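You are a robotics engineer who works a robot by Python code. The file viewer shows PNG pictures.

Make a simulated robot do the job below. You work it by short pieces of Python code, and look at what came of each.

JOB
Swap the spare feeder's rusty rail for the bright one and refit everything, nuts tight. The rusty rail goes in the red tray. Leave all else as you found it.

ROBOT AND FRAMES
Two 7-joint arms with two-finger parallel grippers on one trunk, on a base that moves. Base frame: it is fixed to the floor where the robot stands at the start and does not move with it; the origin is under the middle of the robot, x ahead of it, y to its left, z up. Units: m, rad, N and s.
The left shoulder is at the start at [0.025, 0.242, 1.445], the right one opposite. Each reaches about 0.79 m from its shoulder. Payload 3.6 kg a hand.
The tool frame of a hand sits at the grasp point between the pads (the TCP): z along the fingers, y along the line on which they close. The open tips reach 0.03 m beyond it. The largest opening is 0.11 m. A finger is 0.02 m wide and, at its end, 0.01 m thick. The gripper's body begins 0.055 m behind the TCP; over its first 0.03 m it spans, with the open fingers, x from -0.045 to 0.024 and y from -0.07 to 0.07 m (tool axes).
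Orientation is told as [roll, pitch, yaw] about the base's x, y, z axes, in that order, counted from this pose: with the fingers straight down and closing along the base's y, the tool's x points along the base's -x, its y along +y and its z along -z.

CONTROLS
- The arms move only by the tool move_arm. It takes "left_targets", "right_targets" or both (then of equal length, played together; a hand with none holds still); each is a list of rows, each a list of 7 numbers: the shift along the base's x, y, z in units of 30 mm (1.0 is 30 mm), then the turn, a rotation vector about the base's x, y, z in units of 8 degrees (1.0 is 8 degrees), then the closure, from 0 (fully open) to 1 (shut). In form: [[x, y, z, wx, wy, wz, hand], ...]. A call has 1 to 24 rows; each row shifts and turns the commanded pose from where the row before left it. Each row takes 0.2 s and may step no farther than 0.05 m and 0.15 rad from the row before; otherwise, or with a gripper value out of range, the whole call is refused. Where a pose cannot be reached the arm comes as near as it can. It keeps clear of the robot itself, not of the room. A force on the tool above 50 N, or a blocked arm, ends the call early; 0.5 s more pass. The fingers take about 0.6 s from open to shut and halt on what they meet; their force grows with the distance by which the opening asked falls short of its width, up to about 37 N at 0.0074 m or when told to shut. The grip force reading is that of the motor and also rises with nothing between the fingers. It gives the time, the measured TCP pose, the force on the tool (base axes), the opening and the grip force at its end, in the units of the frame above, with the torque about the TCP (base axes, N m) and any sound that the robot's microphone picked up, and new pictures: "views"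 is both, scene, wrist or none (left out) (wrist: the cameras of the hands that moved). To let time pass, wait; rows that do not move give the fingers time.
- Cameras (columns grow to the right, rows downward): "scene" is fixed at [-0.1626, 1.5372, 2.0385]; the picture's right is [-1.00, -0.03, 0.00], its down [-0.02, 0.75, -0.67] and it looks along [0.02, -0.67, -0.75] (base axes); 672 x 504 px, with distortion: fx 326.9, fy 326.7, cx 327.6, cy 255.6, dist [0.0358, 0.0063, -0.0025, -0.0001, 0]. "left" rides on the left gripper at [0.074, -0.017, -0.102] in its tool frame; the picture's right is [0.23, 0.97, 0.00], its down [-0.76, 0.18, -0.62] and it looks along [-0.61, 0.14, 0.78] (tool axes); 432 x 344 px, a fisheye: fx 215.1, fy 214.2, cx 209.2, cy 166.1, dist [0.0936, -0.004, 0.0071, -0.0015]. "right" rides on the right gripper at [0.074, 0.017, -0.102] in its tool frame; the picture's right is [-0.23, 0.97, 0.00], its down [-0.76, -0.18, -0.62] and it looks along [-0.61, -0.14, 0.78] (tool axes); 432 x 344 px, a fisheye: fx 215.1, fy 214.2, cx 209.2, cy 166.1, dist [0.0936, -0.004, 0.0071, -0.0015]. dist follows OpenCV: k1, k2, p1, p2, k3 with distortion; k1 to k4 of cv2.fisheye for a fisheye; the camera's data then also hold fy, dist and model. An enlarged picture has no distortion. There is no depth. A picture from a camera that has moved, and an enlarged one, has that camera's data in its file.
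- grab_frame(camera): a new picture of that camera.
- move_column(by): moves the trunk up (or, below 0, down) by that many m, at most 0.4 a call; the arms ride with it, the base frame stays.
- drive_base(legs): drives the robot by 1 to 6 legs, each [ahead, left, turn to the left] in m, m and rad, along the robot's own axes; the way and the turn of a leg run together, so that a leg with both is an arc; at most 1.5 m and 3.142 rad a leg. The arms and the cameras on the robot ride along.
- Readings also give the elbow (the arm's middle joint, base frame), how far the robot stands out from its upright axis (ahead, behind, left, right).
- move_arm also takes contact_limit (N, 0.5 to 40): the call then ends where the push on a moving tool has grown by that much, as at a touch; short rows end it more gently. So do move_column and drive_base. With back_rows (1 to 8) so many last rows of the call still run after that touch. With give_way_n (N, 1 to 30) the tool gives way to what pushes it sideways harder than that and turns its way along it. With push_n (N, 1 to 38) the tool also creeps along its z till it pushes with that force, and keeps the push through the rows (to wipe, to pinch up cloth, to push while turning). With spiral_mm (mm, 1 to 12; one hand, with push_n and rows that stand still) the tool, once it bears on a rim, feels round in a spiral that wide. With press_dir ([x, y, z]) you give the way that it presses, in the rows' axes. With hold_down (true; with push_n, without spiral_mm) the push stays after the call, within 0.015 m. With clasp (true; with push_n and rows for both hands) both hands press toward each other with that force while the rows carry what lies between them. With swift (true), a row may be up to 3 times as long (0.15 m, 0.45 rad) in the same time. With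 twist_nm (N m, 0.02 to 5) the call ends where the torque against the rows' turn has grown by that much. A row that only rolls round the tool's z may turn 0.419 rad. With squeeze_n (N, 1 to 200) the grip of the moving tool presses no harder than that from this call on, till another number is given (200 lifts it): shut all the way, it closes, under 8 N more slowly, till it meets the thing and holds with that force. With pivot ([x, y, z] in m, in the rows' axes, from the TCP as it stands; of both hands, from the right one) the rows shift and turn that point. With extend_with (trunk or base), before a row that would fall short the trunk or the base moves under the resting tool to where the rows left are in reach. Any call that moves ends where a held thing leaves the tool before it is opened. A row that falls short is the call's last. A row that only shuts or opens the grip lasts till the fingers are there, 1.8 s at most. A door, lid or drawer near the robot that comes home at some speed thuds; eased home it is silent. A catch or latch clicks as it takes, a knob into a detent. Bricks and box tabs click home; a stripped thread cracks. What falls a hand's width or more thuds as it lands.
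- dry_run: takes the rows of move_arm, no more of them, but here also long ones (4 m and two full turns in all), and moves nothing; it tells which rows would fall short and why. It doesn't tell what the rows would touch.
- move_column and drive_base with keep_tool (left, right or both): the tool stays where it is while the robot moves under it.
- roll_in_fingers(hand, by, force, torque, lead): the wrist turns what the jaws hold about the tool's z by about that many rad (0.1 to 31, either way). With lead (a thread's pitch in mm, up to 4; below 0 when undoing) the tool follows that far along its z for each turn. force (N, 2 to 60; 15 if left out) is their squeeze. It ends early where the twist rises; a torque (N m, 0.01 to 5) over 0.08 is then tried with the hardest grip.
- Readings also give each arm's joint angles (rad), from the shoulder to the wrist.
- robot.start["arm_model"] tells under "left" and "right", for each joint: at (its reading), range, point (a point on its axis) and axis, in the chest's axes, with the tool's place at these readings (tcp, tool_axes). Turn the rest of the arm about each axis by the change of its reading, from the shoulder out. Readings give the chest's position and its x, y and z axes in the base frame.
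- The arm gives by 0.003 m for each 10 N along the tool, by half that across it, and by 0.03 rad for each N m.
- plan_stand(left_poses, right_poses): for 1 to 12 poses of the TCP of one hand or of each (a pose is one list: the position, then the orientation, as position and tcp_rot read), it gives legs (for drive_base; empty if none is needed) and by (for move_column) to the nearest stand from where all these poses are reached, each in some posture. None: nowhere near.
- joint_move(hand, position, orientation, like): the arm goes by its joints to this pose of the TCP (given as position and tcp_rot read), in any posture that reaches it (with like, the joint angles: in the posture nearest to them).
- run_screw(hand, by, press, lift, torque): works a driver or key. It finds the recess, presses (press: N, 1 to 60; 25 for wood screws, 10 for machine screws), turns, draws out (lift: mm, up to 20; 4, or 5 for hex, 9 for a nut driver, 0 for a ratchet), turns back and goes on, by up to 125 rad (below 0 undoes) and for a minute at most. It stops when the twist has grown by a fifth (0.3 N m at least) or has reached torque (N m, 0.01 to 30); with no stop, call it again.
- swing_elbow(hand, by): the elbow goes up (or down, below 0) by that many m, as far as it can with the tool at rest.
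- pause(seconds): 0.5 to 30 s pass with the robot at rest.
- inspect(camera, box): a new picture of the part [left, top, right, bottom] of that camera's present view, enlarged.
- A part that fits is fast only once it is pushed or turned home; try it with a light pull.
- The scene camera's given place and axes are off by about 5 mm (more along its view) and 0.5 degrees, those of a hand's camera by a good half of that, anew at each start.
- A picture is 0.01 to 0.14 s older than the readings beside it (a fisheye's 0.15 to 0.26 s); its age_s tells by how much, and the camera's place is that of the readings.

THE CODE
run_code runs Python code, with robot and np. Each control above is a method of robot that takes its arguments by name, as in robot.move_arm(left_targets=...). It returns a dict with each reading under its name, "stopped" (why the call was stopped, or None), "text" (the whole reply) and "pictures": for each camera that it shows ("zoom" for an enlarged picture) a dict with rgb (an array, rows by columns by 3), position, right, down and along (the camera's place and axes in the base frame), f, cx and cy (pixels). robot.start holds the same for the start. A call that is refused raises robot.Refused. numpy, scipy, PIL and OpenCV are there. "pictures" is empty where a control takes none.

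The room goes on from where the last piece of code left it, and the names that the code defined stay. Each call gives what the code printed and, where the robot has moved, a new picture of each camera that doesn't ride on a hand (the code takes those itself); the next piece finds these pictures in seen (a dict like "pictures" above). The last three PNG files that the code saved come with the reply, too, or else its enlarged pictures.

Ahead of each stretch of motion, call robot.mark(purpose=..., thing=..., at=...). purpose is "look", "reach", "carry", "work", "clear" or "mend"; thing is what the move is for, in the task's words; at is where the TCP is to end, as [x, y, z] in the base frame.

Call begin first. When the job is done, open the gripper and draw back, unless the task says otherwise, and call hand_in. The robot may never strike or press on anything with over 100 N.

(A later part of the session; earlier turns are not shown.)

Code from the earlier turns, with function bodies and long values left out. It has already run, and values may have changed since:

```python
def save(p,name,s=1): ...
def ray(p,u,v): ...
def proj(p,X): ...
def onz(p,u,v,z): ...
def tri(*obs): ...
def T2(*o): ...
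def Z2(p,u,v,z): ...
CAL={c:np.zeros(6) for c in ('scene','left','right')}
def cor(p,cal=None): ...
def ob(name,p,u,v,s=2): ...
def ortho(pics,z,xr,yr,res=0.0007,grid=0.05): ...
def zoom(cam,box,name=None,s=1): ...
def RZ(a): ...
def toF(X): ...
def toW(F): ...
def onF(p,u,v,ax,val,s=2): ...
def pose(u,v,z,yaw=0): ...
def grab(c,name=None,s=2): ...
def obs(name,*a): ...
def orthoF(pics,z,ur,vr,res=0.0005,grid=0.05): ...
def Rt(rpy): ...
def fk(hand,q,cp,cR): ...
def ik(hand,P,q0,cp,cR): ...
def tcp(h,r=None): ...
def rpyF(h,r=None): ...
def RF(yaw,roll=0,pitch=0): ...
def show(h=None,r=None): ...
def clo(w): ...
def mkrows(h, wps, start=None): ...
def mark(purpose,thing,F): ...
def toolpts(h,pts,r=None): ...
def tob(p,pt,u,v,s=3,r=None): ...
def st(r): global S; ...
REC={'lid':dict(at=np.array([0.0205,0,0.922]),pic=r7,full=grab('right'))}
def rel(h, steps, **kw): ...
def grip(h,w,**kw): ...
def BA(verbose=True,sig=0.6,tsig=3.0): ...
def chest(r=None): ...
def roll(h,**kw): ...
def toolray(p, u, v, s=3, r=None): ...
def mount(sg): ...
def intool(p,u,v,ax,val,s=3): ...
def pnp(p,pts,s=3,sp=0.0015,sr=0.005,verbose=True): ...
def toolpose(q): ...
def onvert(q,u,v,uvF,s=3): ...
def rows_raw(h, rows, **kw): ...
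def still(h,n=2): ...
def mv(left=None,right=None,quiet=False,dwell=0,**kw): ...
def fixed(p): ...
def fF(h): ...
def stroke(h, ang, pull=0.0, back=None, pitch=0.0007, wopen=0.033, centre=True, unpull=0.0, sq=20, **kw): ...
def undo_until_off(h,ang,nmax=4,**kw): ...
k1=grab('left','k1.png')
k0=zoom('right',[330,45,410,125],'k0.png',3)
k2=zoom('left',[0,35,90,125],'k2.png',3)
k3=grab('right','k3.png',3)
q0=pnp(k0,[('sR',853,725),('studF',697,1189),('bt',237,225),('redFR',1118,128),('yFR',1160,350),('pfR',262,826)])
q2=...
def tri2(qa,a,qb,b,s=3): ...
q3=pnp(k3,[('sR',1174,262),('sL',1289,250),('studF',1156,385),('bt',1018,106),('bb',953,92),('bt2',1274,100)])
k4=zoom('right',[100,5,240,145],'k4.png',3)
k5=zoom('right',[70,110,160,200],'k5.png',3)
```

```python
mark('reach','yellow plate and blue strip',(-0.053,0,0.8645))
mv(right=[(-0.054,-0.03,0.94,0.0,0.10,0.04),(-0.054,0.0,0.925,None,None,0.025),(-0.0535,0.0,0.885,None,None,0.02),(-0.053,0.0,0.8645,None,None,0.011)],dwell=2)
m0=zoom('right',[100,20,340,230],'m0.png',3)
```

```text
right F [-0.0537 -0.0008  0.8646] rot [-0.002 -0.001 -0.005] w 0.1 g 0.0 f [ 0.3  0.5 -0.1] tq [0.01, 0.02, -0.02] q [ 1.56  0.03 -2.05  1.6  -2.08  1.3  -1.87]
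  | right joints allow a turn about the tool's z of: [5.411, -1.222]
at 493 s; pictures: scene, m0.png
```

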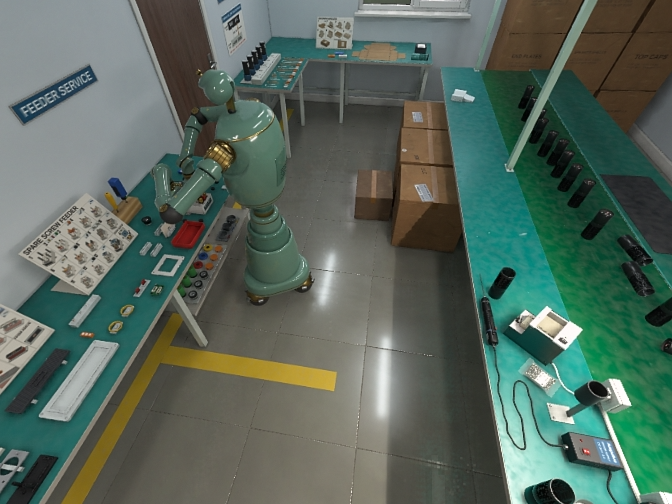

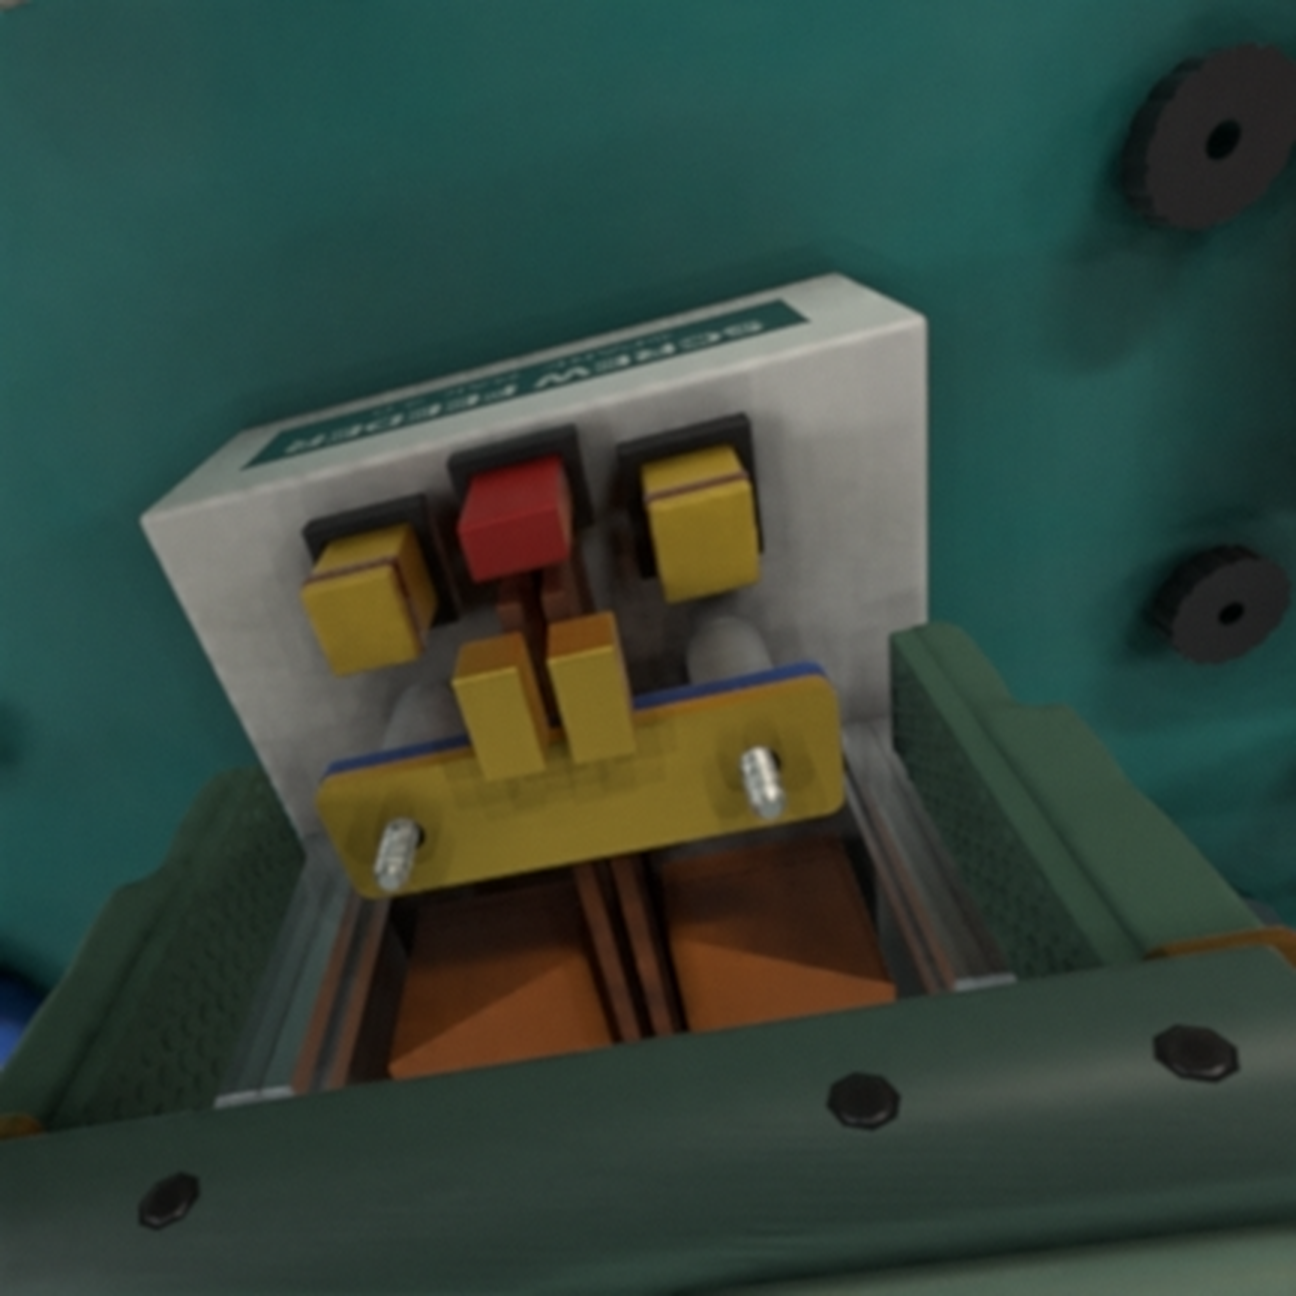

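```python
qm=pnp(m0,[('sR',390,880),('sL',768,805),('bt',141,519),('bt2',927,319),('bb',247,431),('bb2',836,272),('redFR',461,526),('yFR',455,681),('yFL',621,646)])
print(toolpose(qm))
for pt in ((341,845),(838,745)): print(np.round(onF(qm,*pt,2,0.8472,3),4))
for pt in ((412,838),(765,764)): print('hole',np.round(onF(qm,*pt,2,0.8472,3),4))
for pt in ((498,602),(521,598),(543,593),(567,588),(577,867),(595,865),(613,861),(636,858),(622,1040),(640,1038),(655,1036),(674,1034)): print('rail',np.round(onF(qm,*pt,2,0.8362,3),4))
q4=pnp(k3,[('sR',1174,262),('sL',1289,250),('studF',1156,385),('bt',1018,106),('bb',953,92),('bt2',1274,100)],verbose=False)
b=onF(k4,405,382,2,0.7499,3); print(b,[np.round(onF(k4,386,385,2,z,3),4) for z in (0.756,0.758,0.76,0.762)])
```

```text
pnp res [1.4 2.  1.1 0.7 1.4 1.1 0.6 1.1 2.7] d [-3.4  5.2 -1.4 -1.6 -0.6 -1.3]
(array([-0.0533, -0.0011,  0.866 ]), array([ 0.001 , -0.0043,  0.0001]))
[-0.0521 -0.0395  0.8472]
[-0.0525  0.0398  0.8472]
hole [-0.0508 -0.0279  0.8472]
hole [-0.0517  0.0288  0.8472]
rail [-0.0811 -0.0056  0.8362]
rail [-0.0809 -0.0021  0.8362]
rail [-0.0809  0.0012  0.8362]
rail [-0.0809  0.0048  0.8362]
rail [-0.0309 -0.0053  0.8362]
rail [-0.0306 -0.002   0.8362]
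rail [-0.0308  0.0013  0.8362]
rail [-0.0305  0.0054  0.8362]
rail [ 0.0156 -0.0063  0.8362]
rail [ 0.0159 -0.0025  0.8362]
rail [0.016  0.0006 0.8362]
rail [0.0163 0.0046 0.8362]
[-0.1414 -0.2953  0.7499] [array([-0.1417, -0.2964,  0.756 ]), array([-0.1417, -0.2957,  0.758 ]), array([-0.1417, -0.295 ,  0.76  ]), array([-0.1417, -0.2943,  0.762 ])]
at 493 s; pictures: none, as the robot has not moved
```

```python
rows_raw('right',[(0.0005,0.001,0,0,0,0,clo(0.086)),(0,0,0,0,0,0,1)]+[(0,0,0,0,0,0,1)]*2,squeeze_n=25)
m1=zoom('right',[130,40,300,210],'m1.png',3)
```

```text
right F [-0.0526  0.      0.8626] rot [-0.002  0.001 -0.005] w 0.0793 g 21.3 f [0.6 0.7 0.4] tq [-0.07, -0.01, 0.02] q [ 1.56  0.03 -2.05  1.6  -2.08  1.3  -1.88]
  | right joints allow a turn about the tool's z of: [5.411, -1.222]
at 495 s; pictures: scene, m1.png
```

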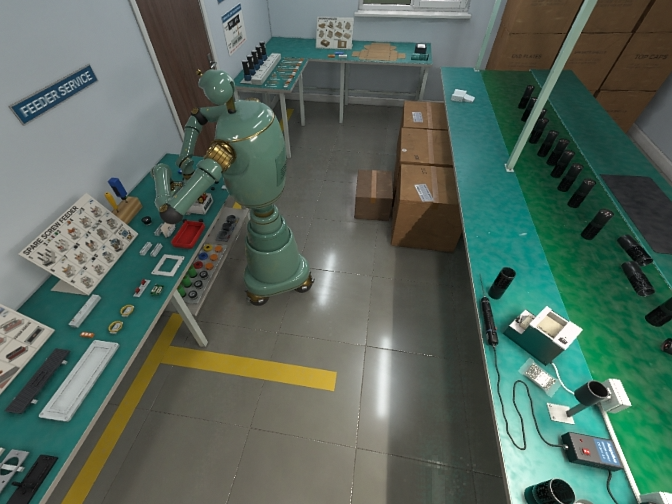

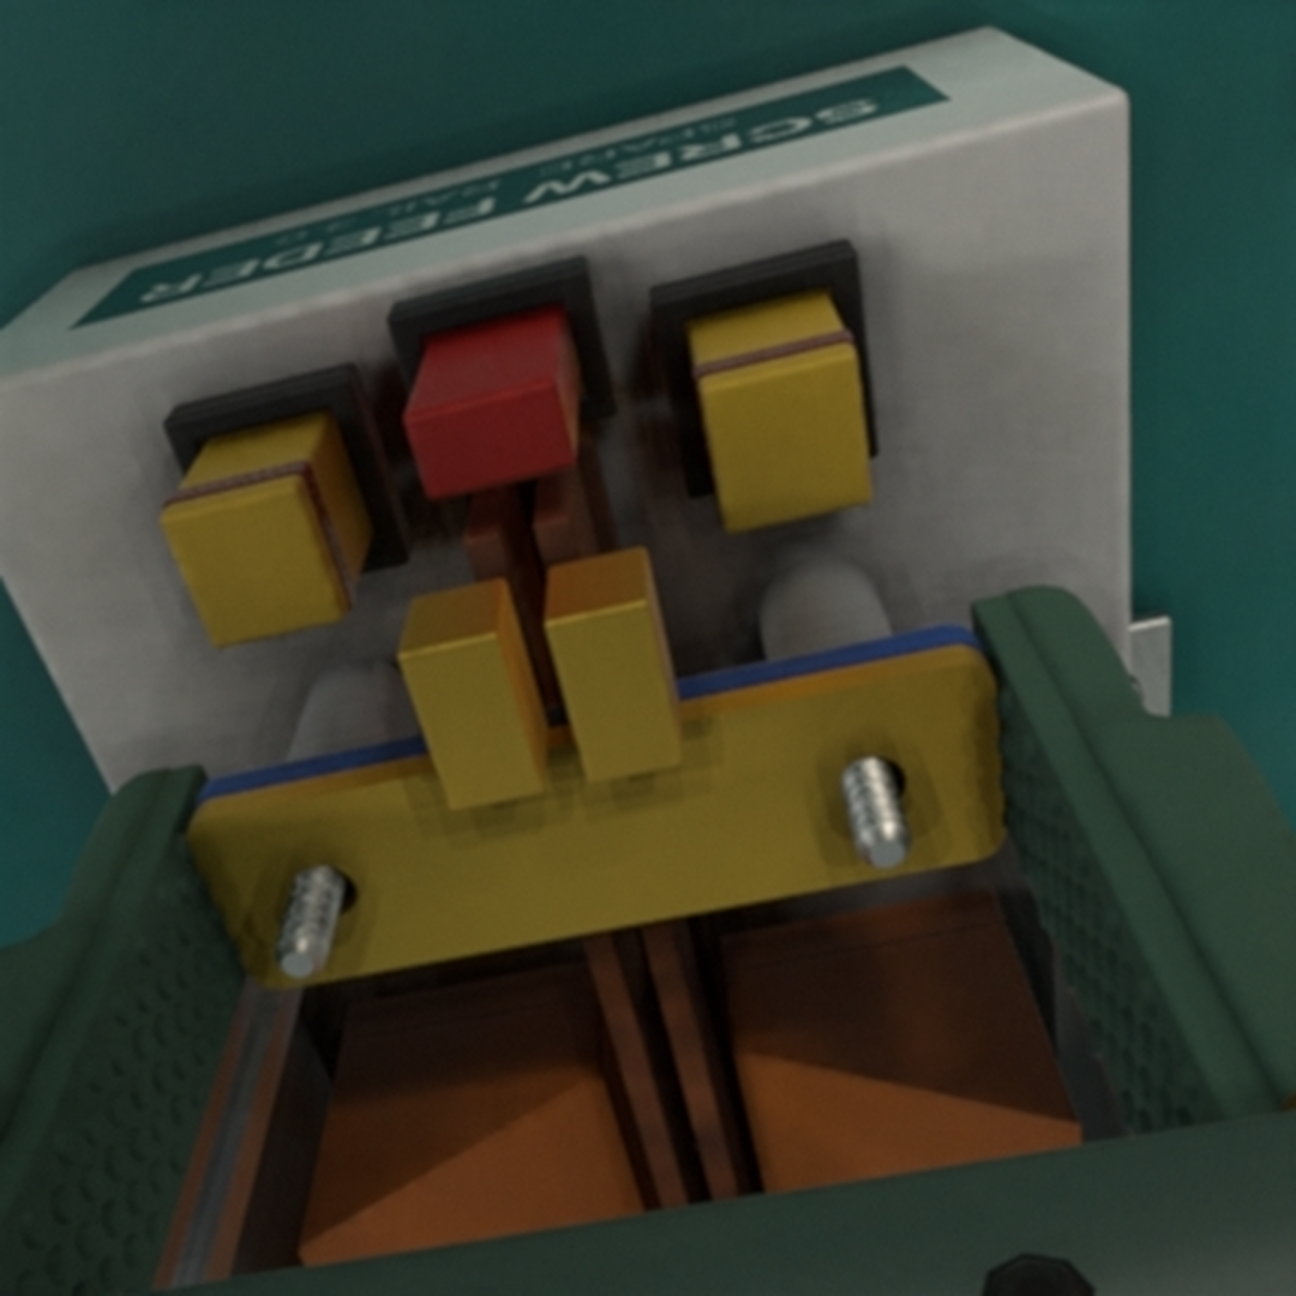

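```python
REC['plates']=dict(grip=tcp('right')[0].copy(),rot=rpyF('right').copy(),pic=m1)
qm1=pnp(m1,[('sR',298,962),('sL',886,852),('bt2',1129,96),('bb2',992,26),('bb',80,269),('redFR',408,418),('yFR',400,655),('yFL',650,598)]); print(toolpose(qm1))
mark('carry','yellow plate and blue strip',(-0.12,-0.2,0.784))
rel('right',[(0,-0.0003,0.026,0,None,6),(0,0,0,0,None,2)],contact_limit=8)
m2=zoom('right',[130,40,300,210],'m2.png',3)
```

```text
pnp res [2.5 1.3 0.7 1.3 0.9 1.  1.9 2.1] d [-5.2  6.  -1.6 -1.5  0.1 -0.6]
(array([-0.0529, -0.0002,  0.8651]), array([ 0.    , -0.0044,  0.0017]))
right F [-0.0506  0.0013  0.8908] rot [-0.001  0.005 -0.003] w 0.0793 g 22.1 f [-0.8 -0.4 -0.5] tq [-0.01, 0.0, 0.03] q [ 1.61  0.04 -2.02  1.64 -2.05  1.33 -1.88]
  | right joints allow a turn about the tool's z of: [5.411, -1.222]
at 497 s; pictures: scene, m2.png
```

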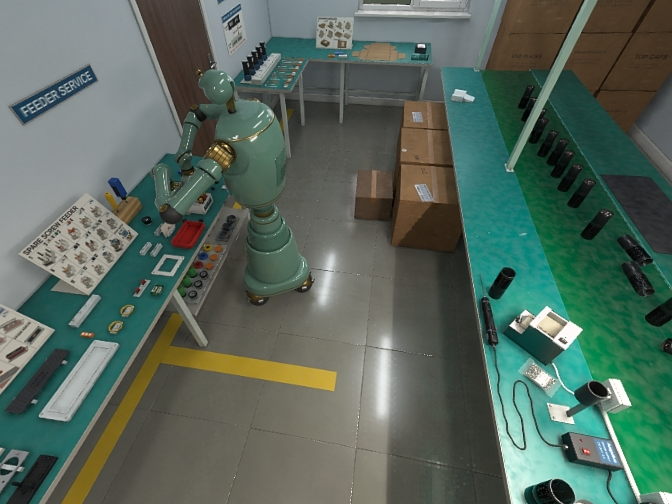

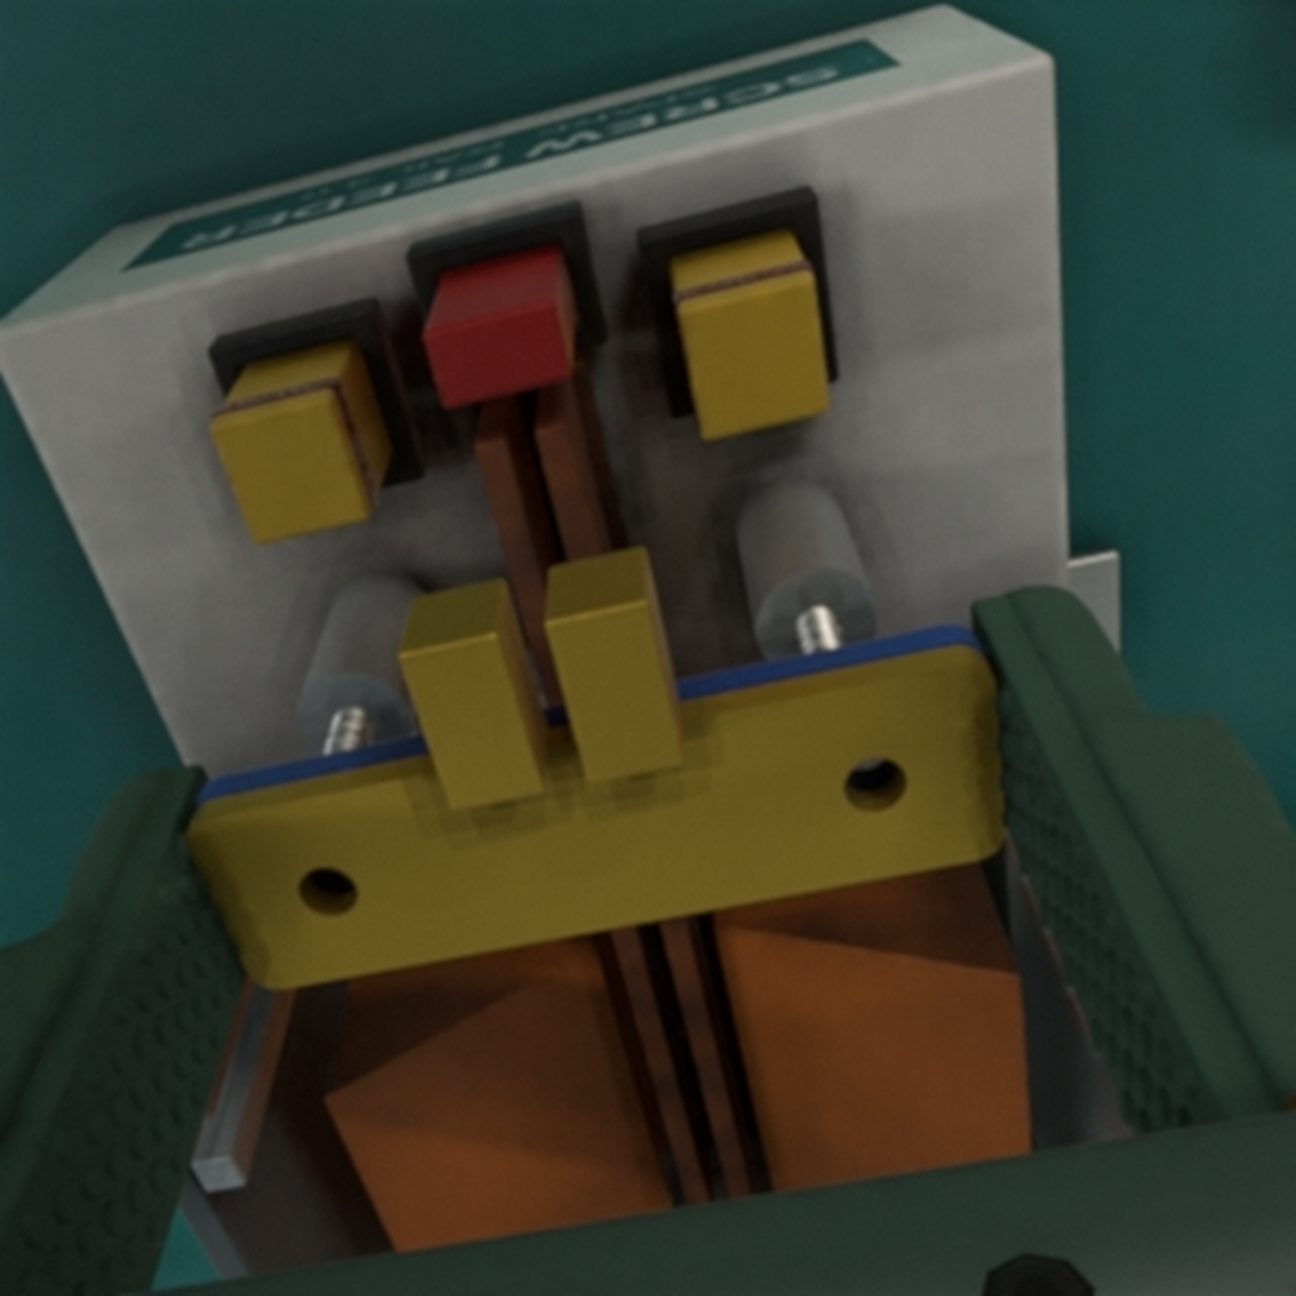

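```python
REC['plates']['pic2']=m2
mv(right=[(-0.06,0.0,0.912,None,None,0.025),(-0.105,-0.10,0.90,None,None,0.035),(-0.118,-0.2,0.84,None,None,0.035),(-0.118,-0.2,0.80,None,None,0.02)],dwell=2)
m3=zoom('right',[130,40,300,210],'m3.png',3)
```

```text
right F [-0.1194 -0.201   0.7997] rot [-0.001  0.005 -0.003] w 0.0793 g 22.3 f [ 0.1  0.6 -0.4] tq [0.0, 0.02, -0.03] q [ 1.51  0.58 -2.31  2.04 -2.47  1.1  -1.72]
  | right joints allow a turn about the tool's z of: [5.236, -1.571]
at 499 s; pictures: scene, m3.png
```

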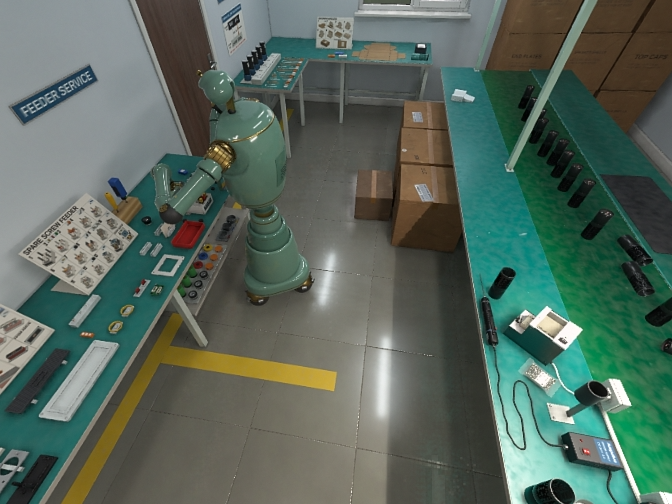

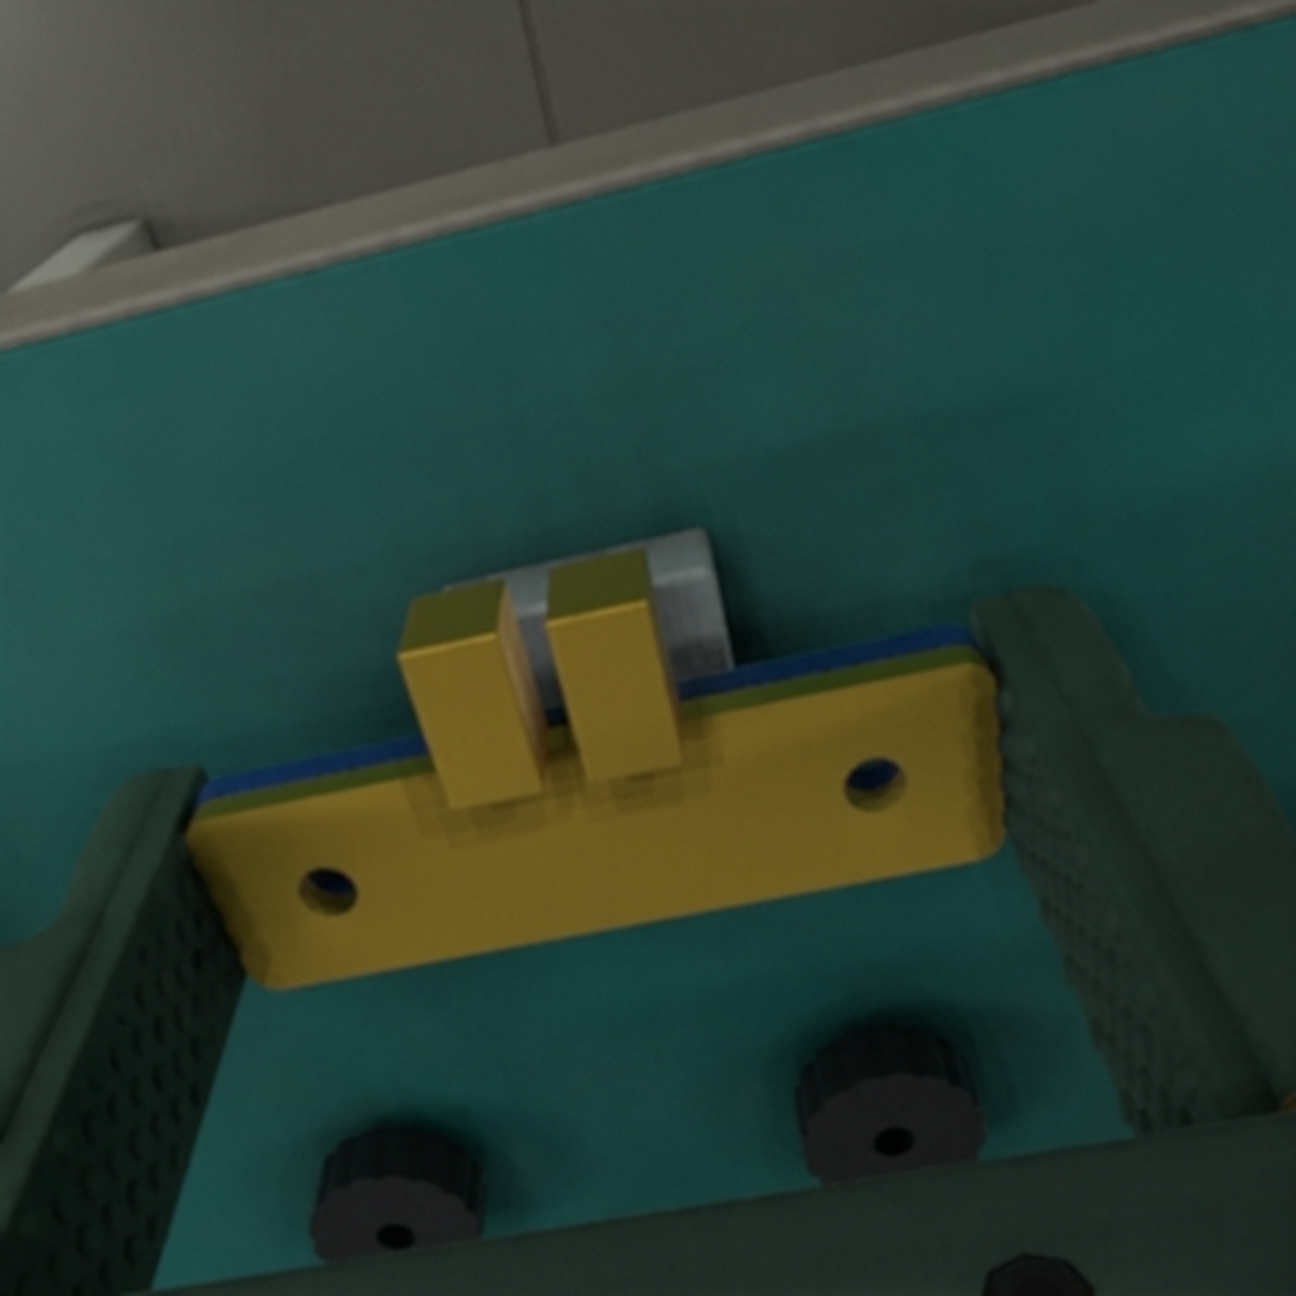

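```python
rel('right',[(0.0005,0.0008,-0.011,0,None,3),(0,0,-0.009,0,None,6)],contact_limit=2.0)
m4=zoom('right',[130,40,300,210],'m4.png',3)
```

```text
right F [-0.1187 -0.1996  0.7868] rot [-0.001  0.005 -0.003] w 0.0793 g 22.1 f [ 0.5 -0.1 -0.7] tq [-0.01, -0.02, 0.0] q [ 1.48  0.56 -2.31  2.01 -2.48  1.08 -1.71]
STOPPED stopped in row 5 (right hand): the force on the tool changed by as much as was asked; the commanded pose now lies on the row's line, as far along as the tool got
  | right joints allow a turn about the tool's z of: [5.236, -1.571]
  | stopped in row 5 (right hand): the force on the tool changed by as much as was asked; the commanded pose now lies on the row's line, as far along as the tool got
at 501 s; pictures: scene, m4.png
```

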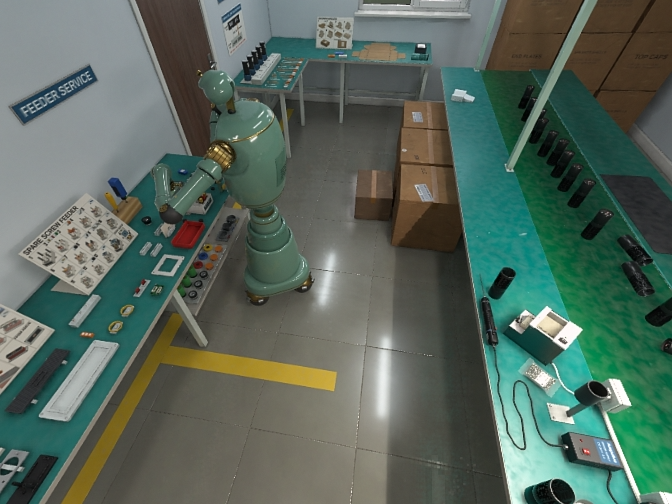

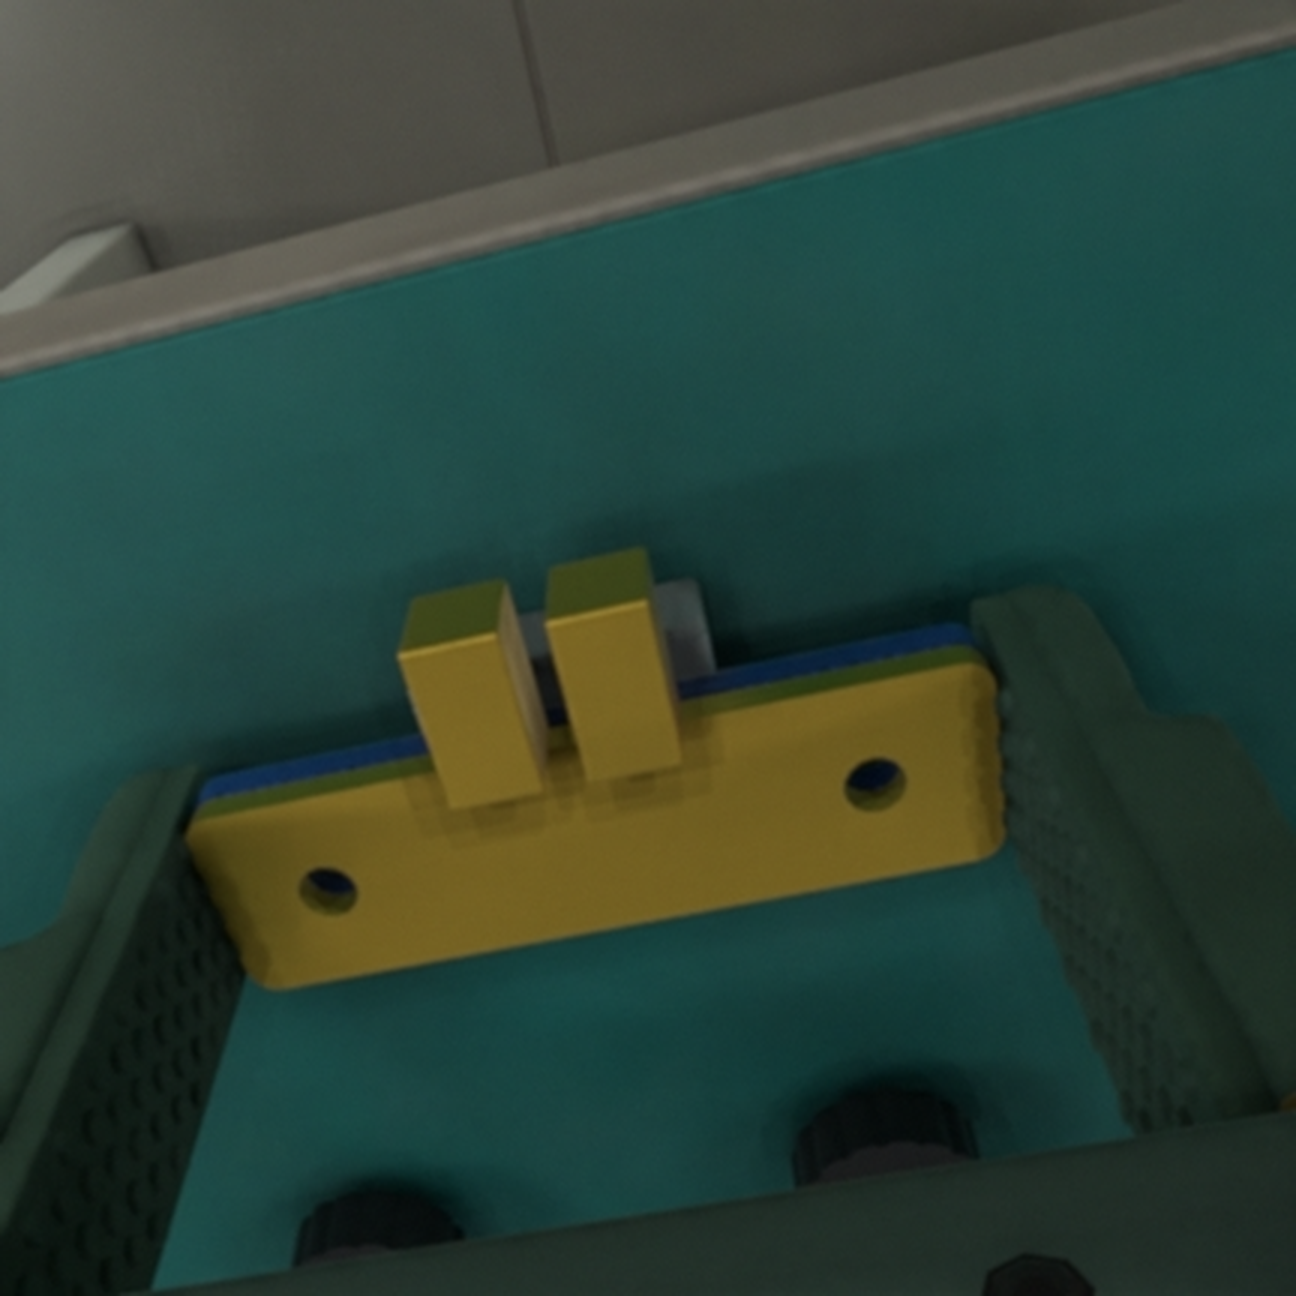

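```python
REC['plates']['park']=tcp('right')[0].copy(); REC['plates']['pic4']=m4
mark('clear','yellow plate and blue strip',(-0.119,-0.2,0.85))
grip('right',0.096)
m5=zoom('right',[130,40,300,210],'m5.png',3); REC['plates']['pic5']=m5
print('foot',[np.round(onF(k5,*pt,2,0.7499,3),4) for pt in ((505,230),(970,982),(412,251))])
for z in (0.775,0.777,0.779): print(z,[np.round(onF(k5,*pt,2,z,3)[:2],4) for pt in ((316,358),(396,342),(846,1123),(908,1112))])
print('ramp',[np.round(onF(qm,*pt,2,0.809,3),4) for pt in ((662,872),(842,838),(420,912),(570,888))])
print('rail rear',[np.round(onF(q3,*pt,2,0.8362,3),4) for pt in ((1135,453),(1150,452))])
```

```text
right F [-0.1205 -0.1999  0.7852] rot [-0.001  0.005 -0.003] w 0.0966 g 0.1 f [-1.1 -0.1 -0.3] tq [0.0, 0.02, -0.01] q [ 1.48  0.56 -2.31  2.01 -2.48  1.08 -1.71]
  | right joints allow a turn about the tool's z of: [5.236, -1.571]
foot [array([-0.0377, -0.3981,  0.7499]), array([ 0.0922, -0.398 ,  0.7499]), array([-0.0378, -0.4109,  0.7499])]
0.775 [array([-0.0368, -0.4116]), array([-0.0366, -0.4013]), array([ 0.0944, -0.4114]), array([ 0.0943, -0.4014])]
0.777 [array([-0.0376, -0.41  ]), array([-0.0374, -0.3998]), array([ 0.0926, -0.4099]), array([ 0.0926, -0.3999])]
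0.779 [array([-0.0384, -0.4084]), array([-0.0381, -0.3982]), array([ 0.0909, -0.4083]), array([ 0.0908, -0.3984])]
ramp [array([-0.0053,  0.0078,  0.809 ]), array([-0.0056,  0.0463,  0.809 ]), array([-0.0064, -0.047 ,  0.809 ]), array([-0.0055, -0.0127,  0.809 ])]
rail rear [array([ 0.0516, -0.0029,  0.8362]), array([0.0528, 0.0062, 0.8362])]
at 502 s; pictures: scene, m5.png
```

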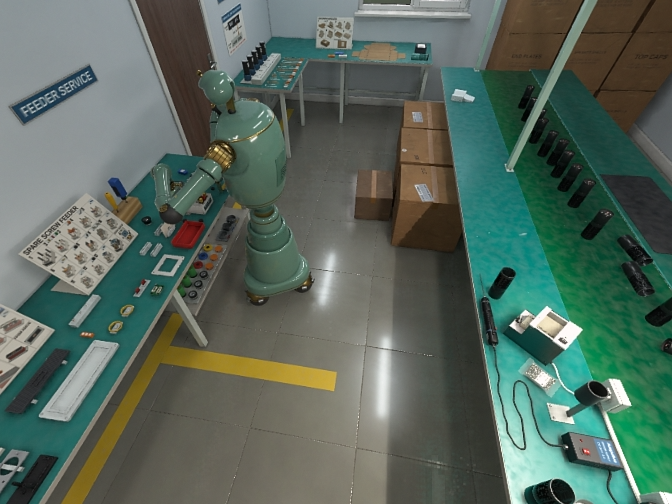

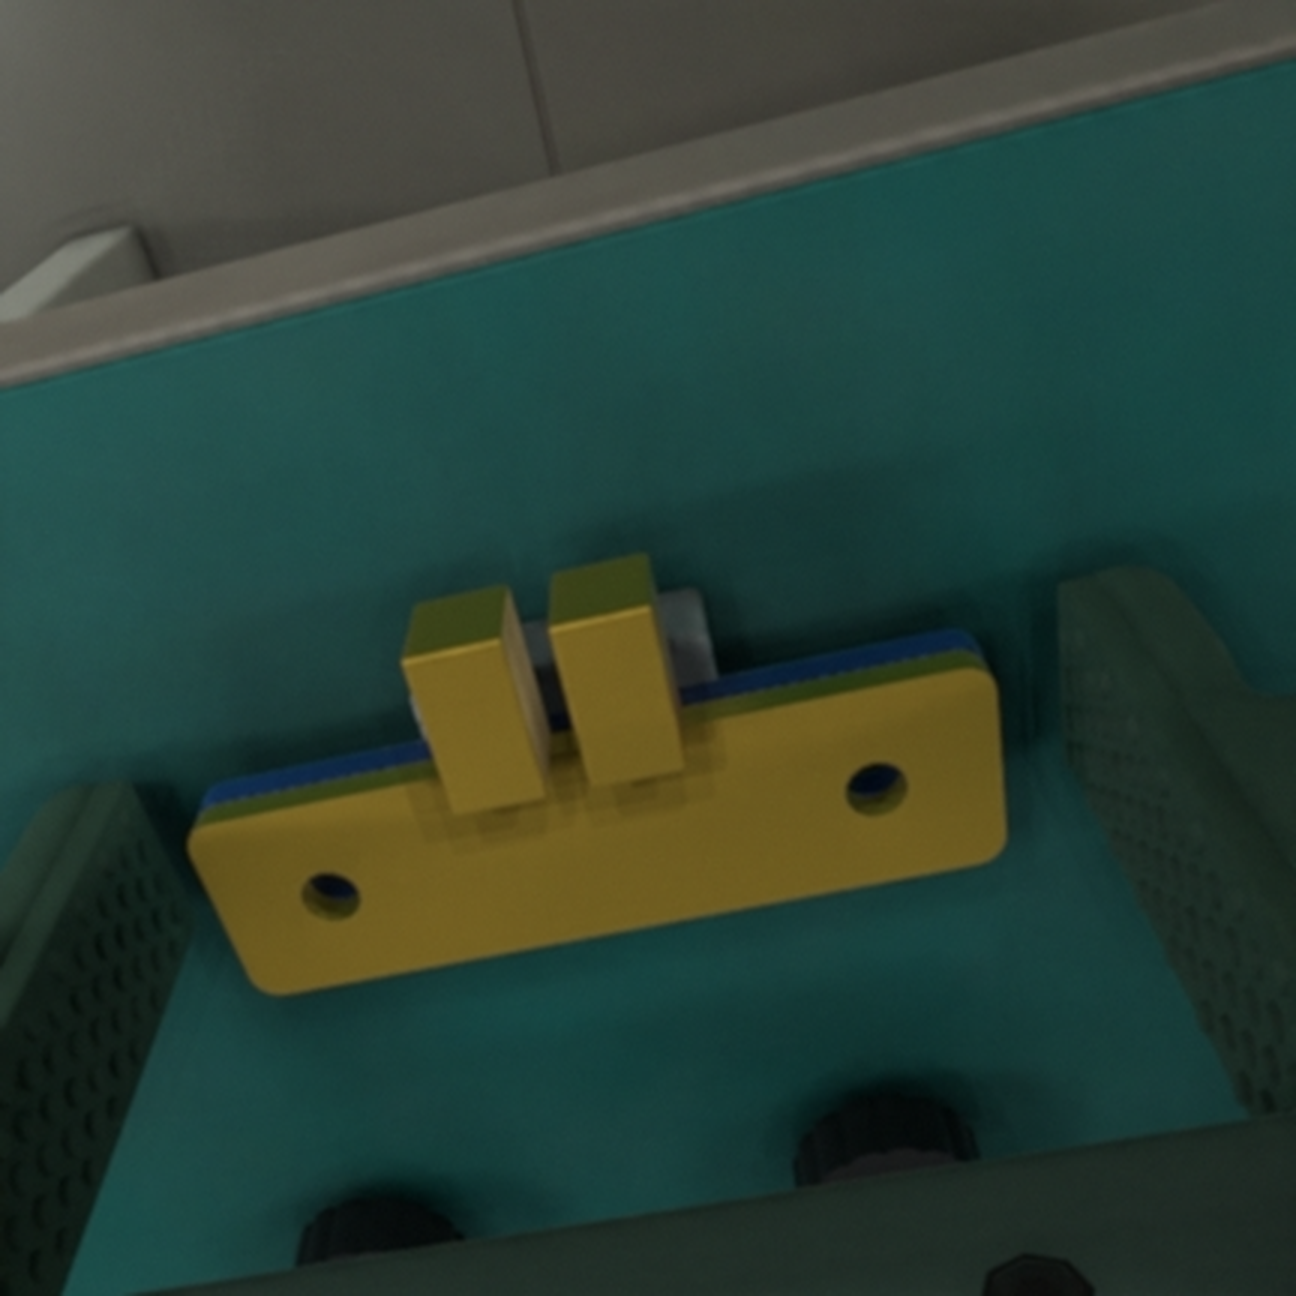

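```python
mark('reach','rusty rail',(-0.026,0,0.854))
mv(left=[(-0.035,0.06,0.95,0.0,0.028,0.04),(-0.028,0.0,0.94,None,None,0.03),(-0.027,0.0,0.885,None,None,0.02)],
   right=[(None,None,0.83,None,None,0.03),(0.017,-0.405,0.86,0.0,0.028,0.04),(0.017,-0.405,0.835,None,None,0.02)],dwell=2)
n0=zoom('left',[100,20,310,210],'n0.png',3)
n1=zoom('right',[100,20,310,210],'n1.png',3)
```

```text
left F [-0.0274  0.0007  0.8865] rot [-0.004 -0.001  0.001] w 0.0287 g 0.0 f [ 0.3 -0.8 -0.1] tq [0.02, -0.01, -0.03] q [ 0.97  0.27 -1.25  1.72  1.66 -2.17  2.04]
right F [ 0.0172 -0.403   0.8368] rot [ 0.004 -0.001  0.   ] w 0.0301 g 0.0 f [ 0.3 -1.1 -0.5] tq [-0.01, 0.01, -0.02] q [ 1.6   0.97 -2.18  1.57 -1.91  1.05 -2.79]
  | left joints allow a turn about the tool's z of: [5.061, -0.873]
  | right joints allow a turn about the tool's z of: [5.934, -0.175]
at 504 s; pictures: scene, n0.png, n1.png
```

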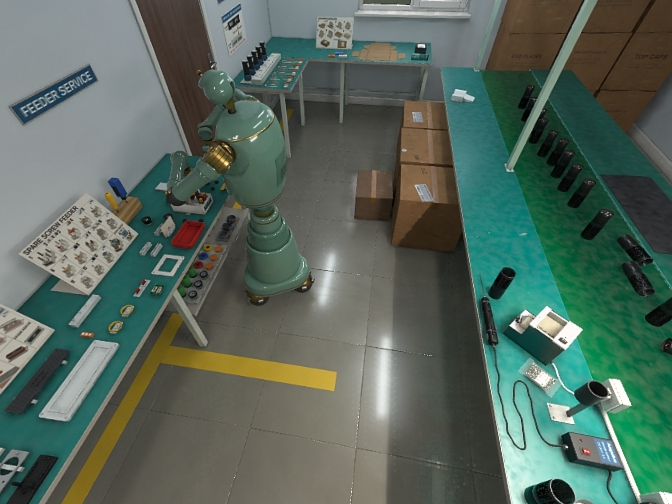

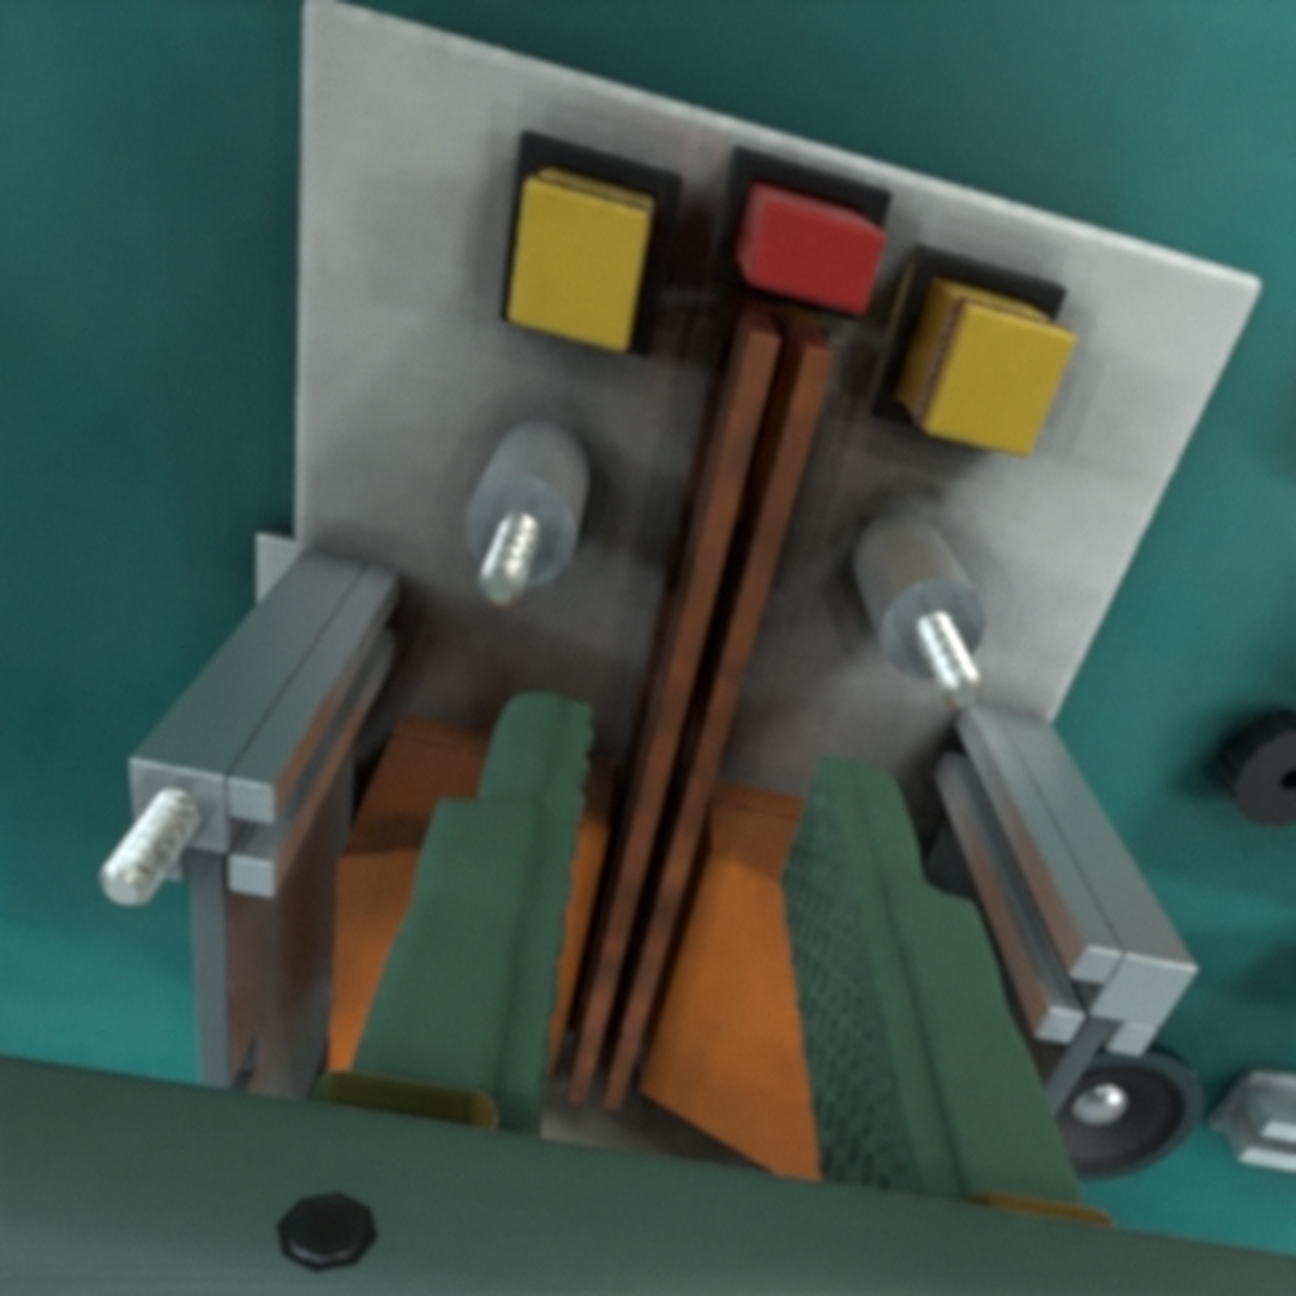

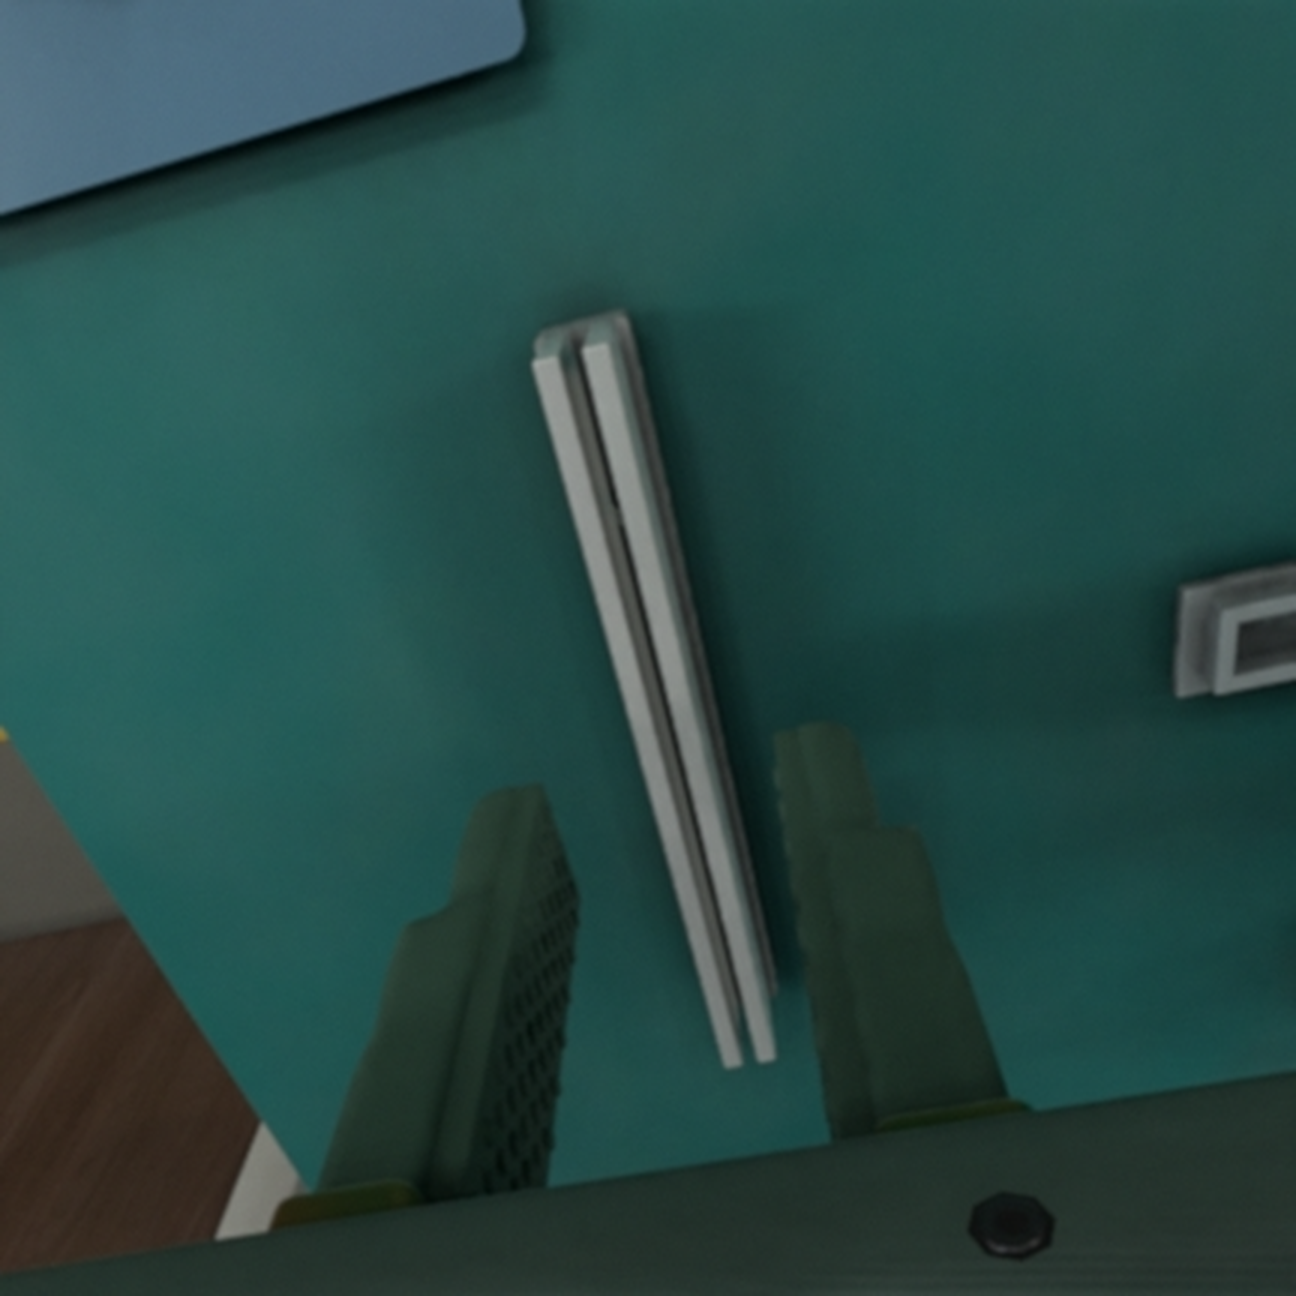

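```python
qn=pnp(n0,[('sR',501,590),('sL',964,692),('bt2',1261,281),('studF',126,882),('pFLo',1197,967),('pFLi',1091,946),('pFLg',1037,1031),('redFR',772,217),('pfR',400,571)])
print(toolpose(qn))
print('rusty',[np.round(onF(qn,*pt,2,0.836,3)[:2],4) for pt in ((752,329),(781,337),(806,343),(834,350),(567,1102),(585,1105),(603,1107),(620,1110))])
print('stopper',[np.round(onF(qn,*pt,2,0.838,3)[:2],4) for pt in ((753,286),(865,314),(885,236))])
print('bright',[np.round(onF(n1,*pt,2,0.777,3)[:2],4) for pt in ((532,361),(557,356),(583,348),(608,343),(724,1068),(742,1066),(757,1063),(775,1061))])
n2=zoom('right',[170,55,240,125],'n2.png',3)
n3=zoom('right',[195,125,255,185],'n3.png',3)
```

```text
pnp res [0.5 1.9 1.7 1.3 2.7 3.7 6.6 4.9 1.5] d [ 2.  -2.5 -0.3 -0.3 -0.1 -1.4]
(array([-0.0292, -0.0005,  0.8862]), array([-0.005 ,  0.0016, -0.0006]))
rusty [array([-0.0809, -0.0053]), array([-0.0809, -0.0017]), array([-0.081 ,  0.0013]), array([-0.0811,  0.0048]), array([ 0.0503, -0.0053]), array([ 0.0503, -0.0018]), array([0.0501, 0.0016]), array([0.0501, 0.005 ])]
stopper [array([-0.0853, -0.0065]), array([-0.0856,  0.0068]), array([-0.0932,  0.0065])]
bright [array([-0.0378, -0.4095]), array([-0.0376, -0.4061]), array([-0.0377, -0.4025]), array([-0.0376, -0.3992]), array([ 0.0926, -0.4098]), array([ 0.0929, -0.4061]), array([ 0.0928, -0.403 ]), array([ 0.0931, -0.3994])]
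at 504 s; pictures: n2.png, n3.png
```

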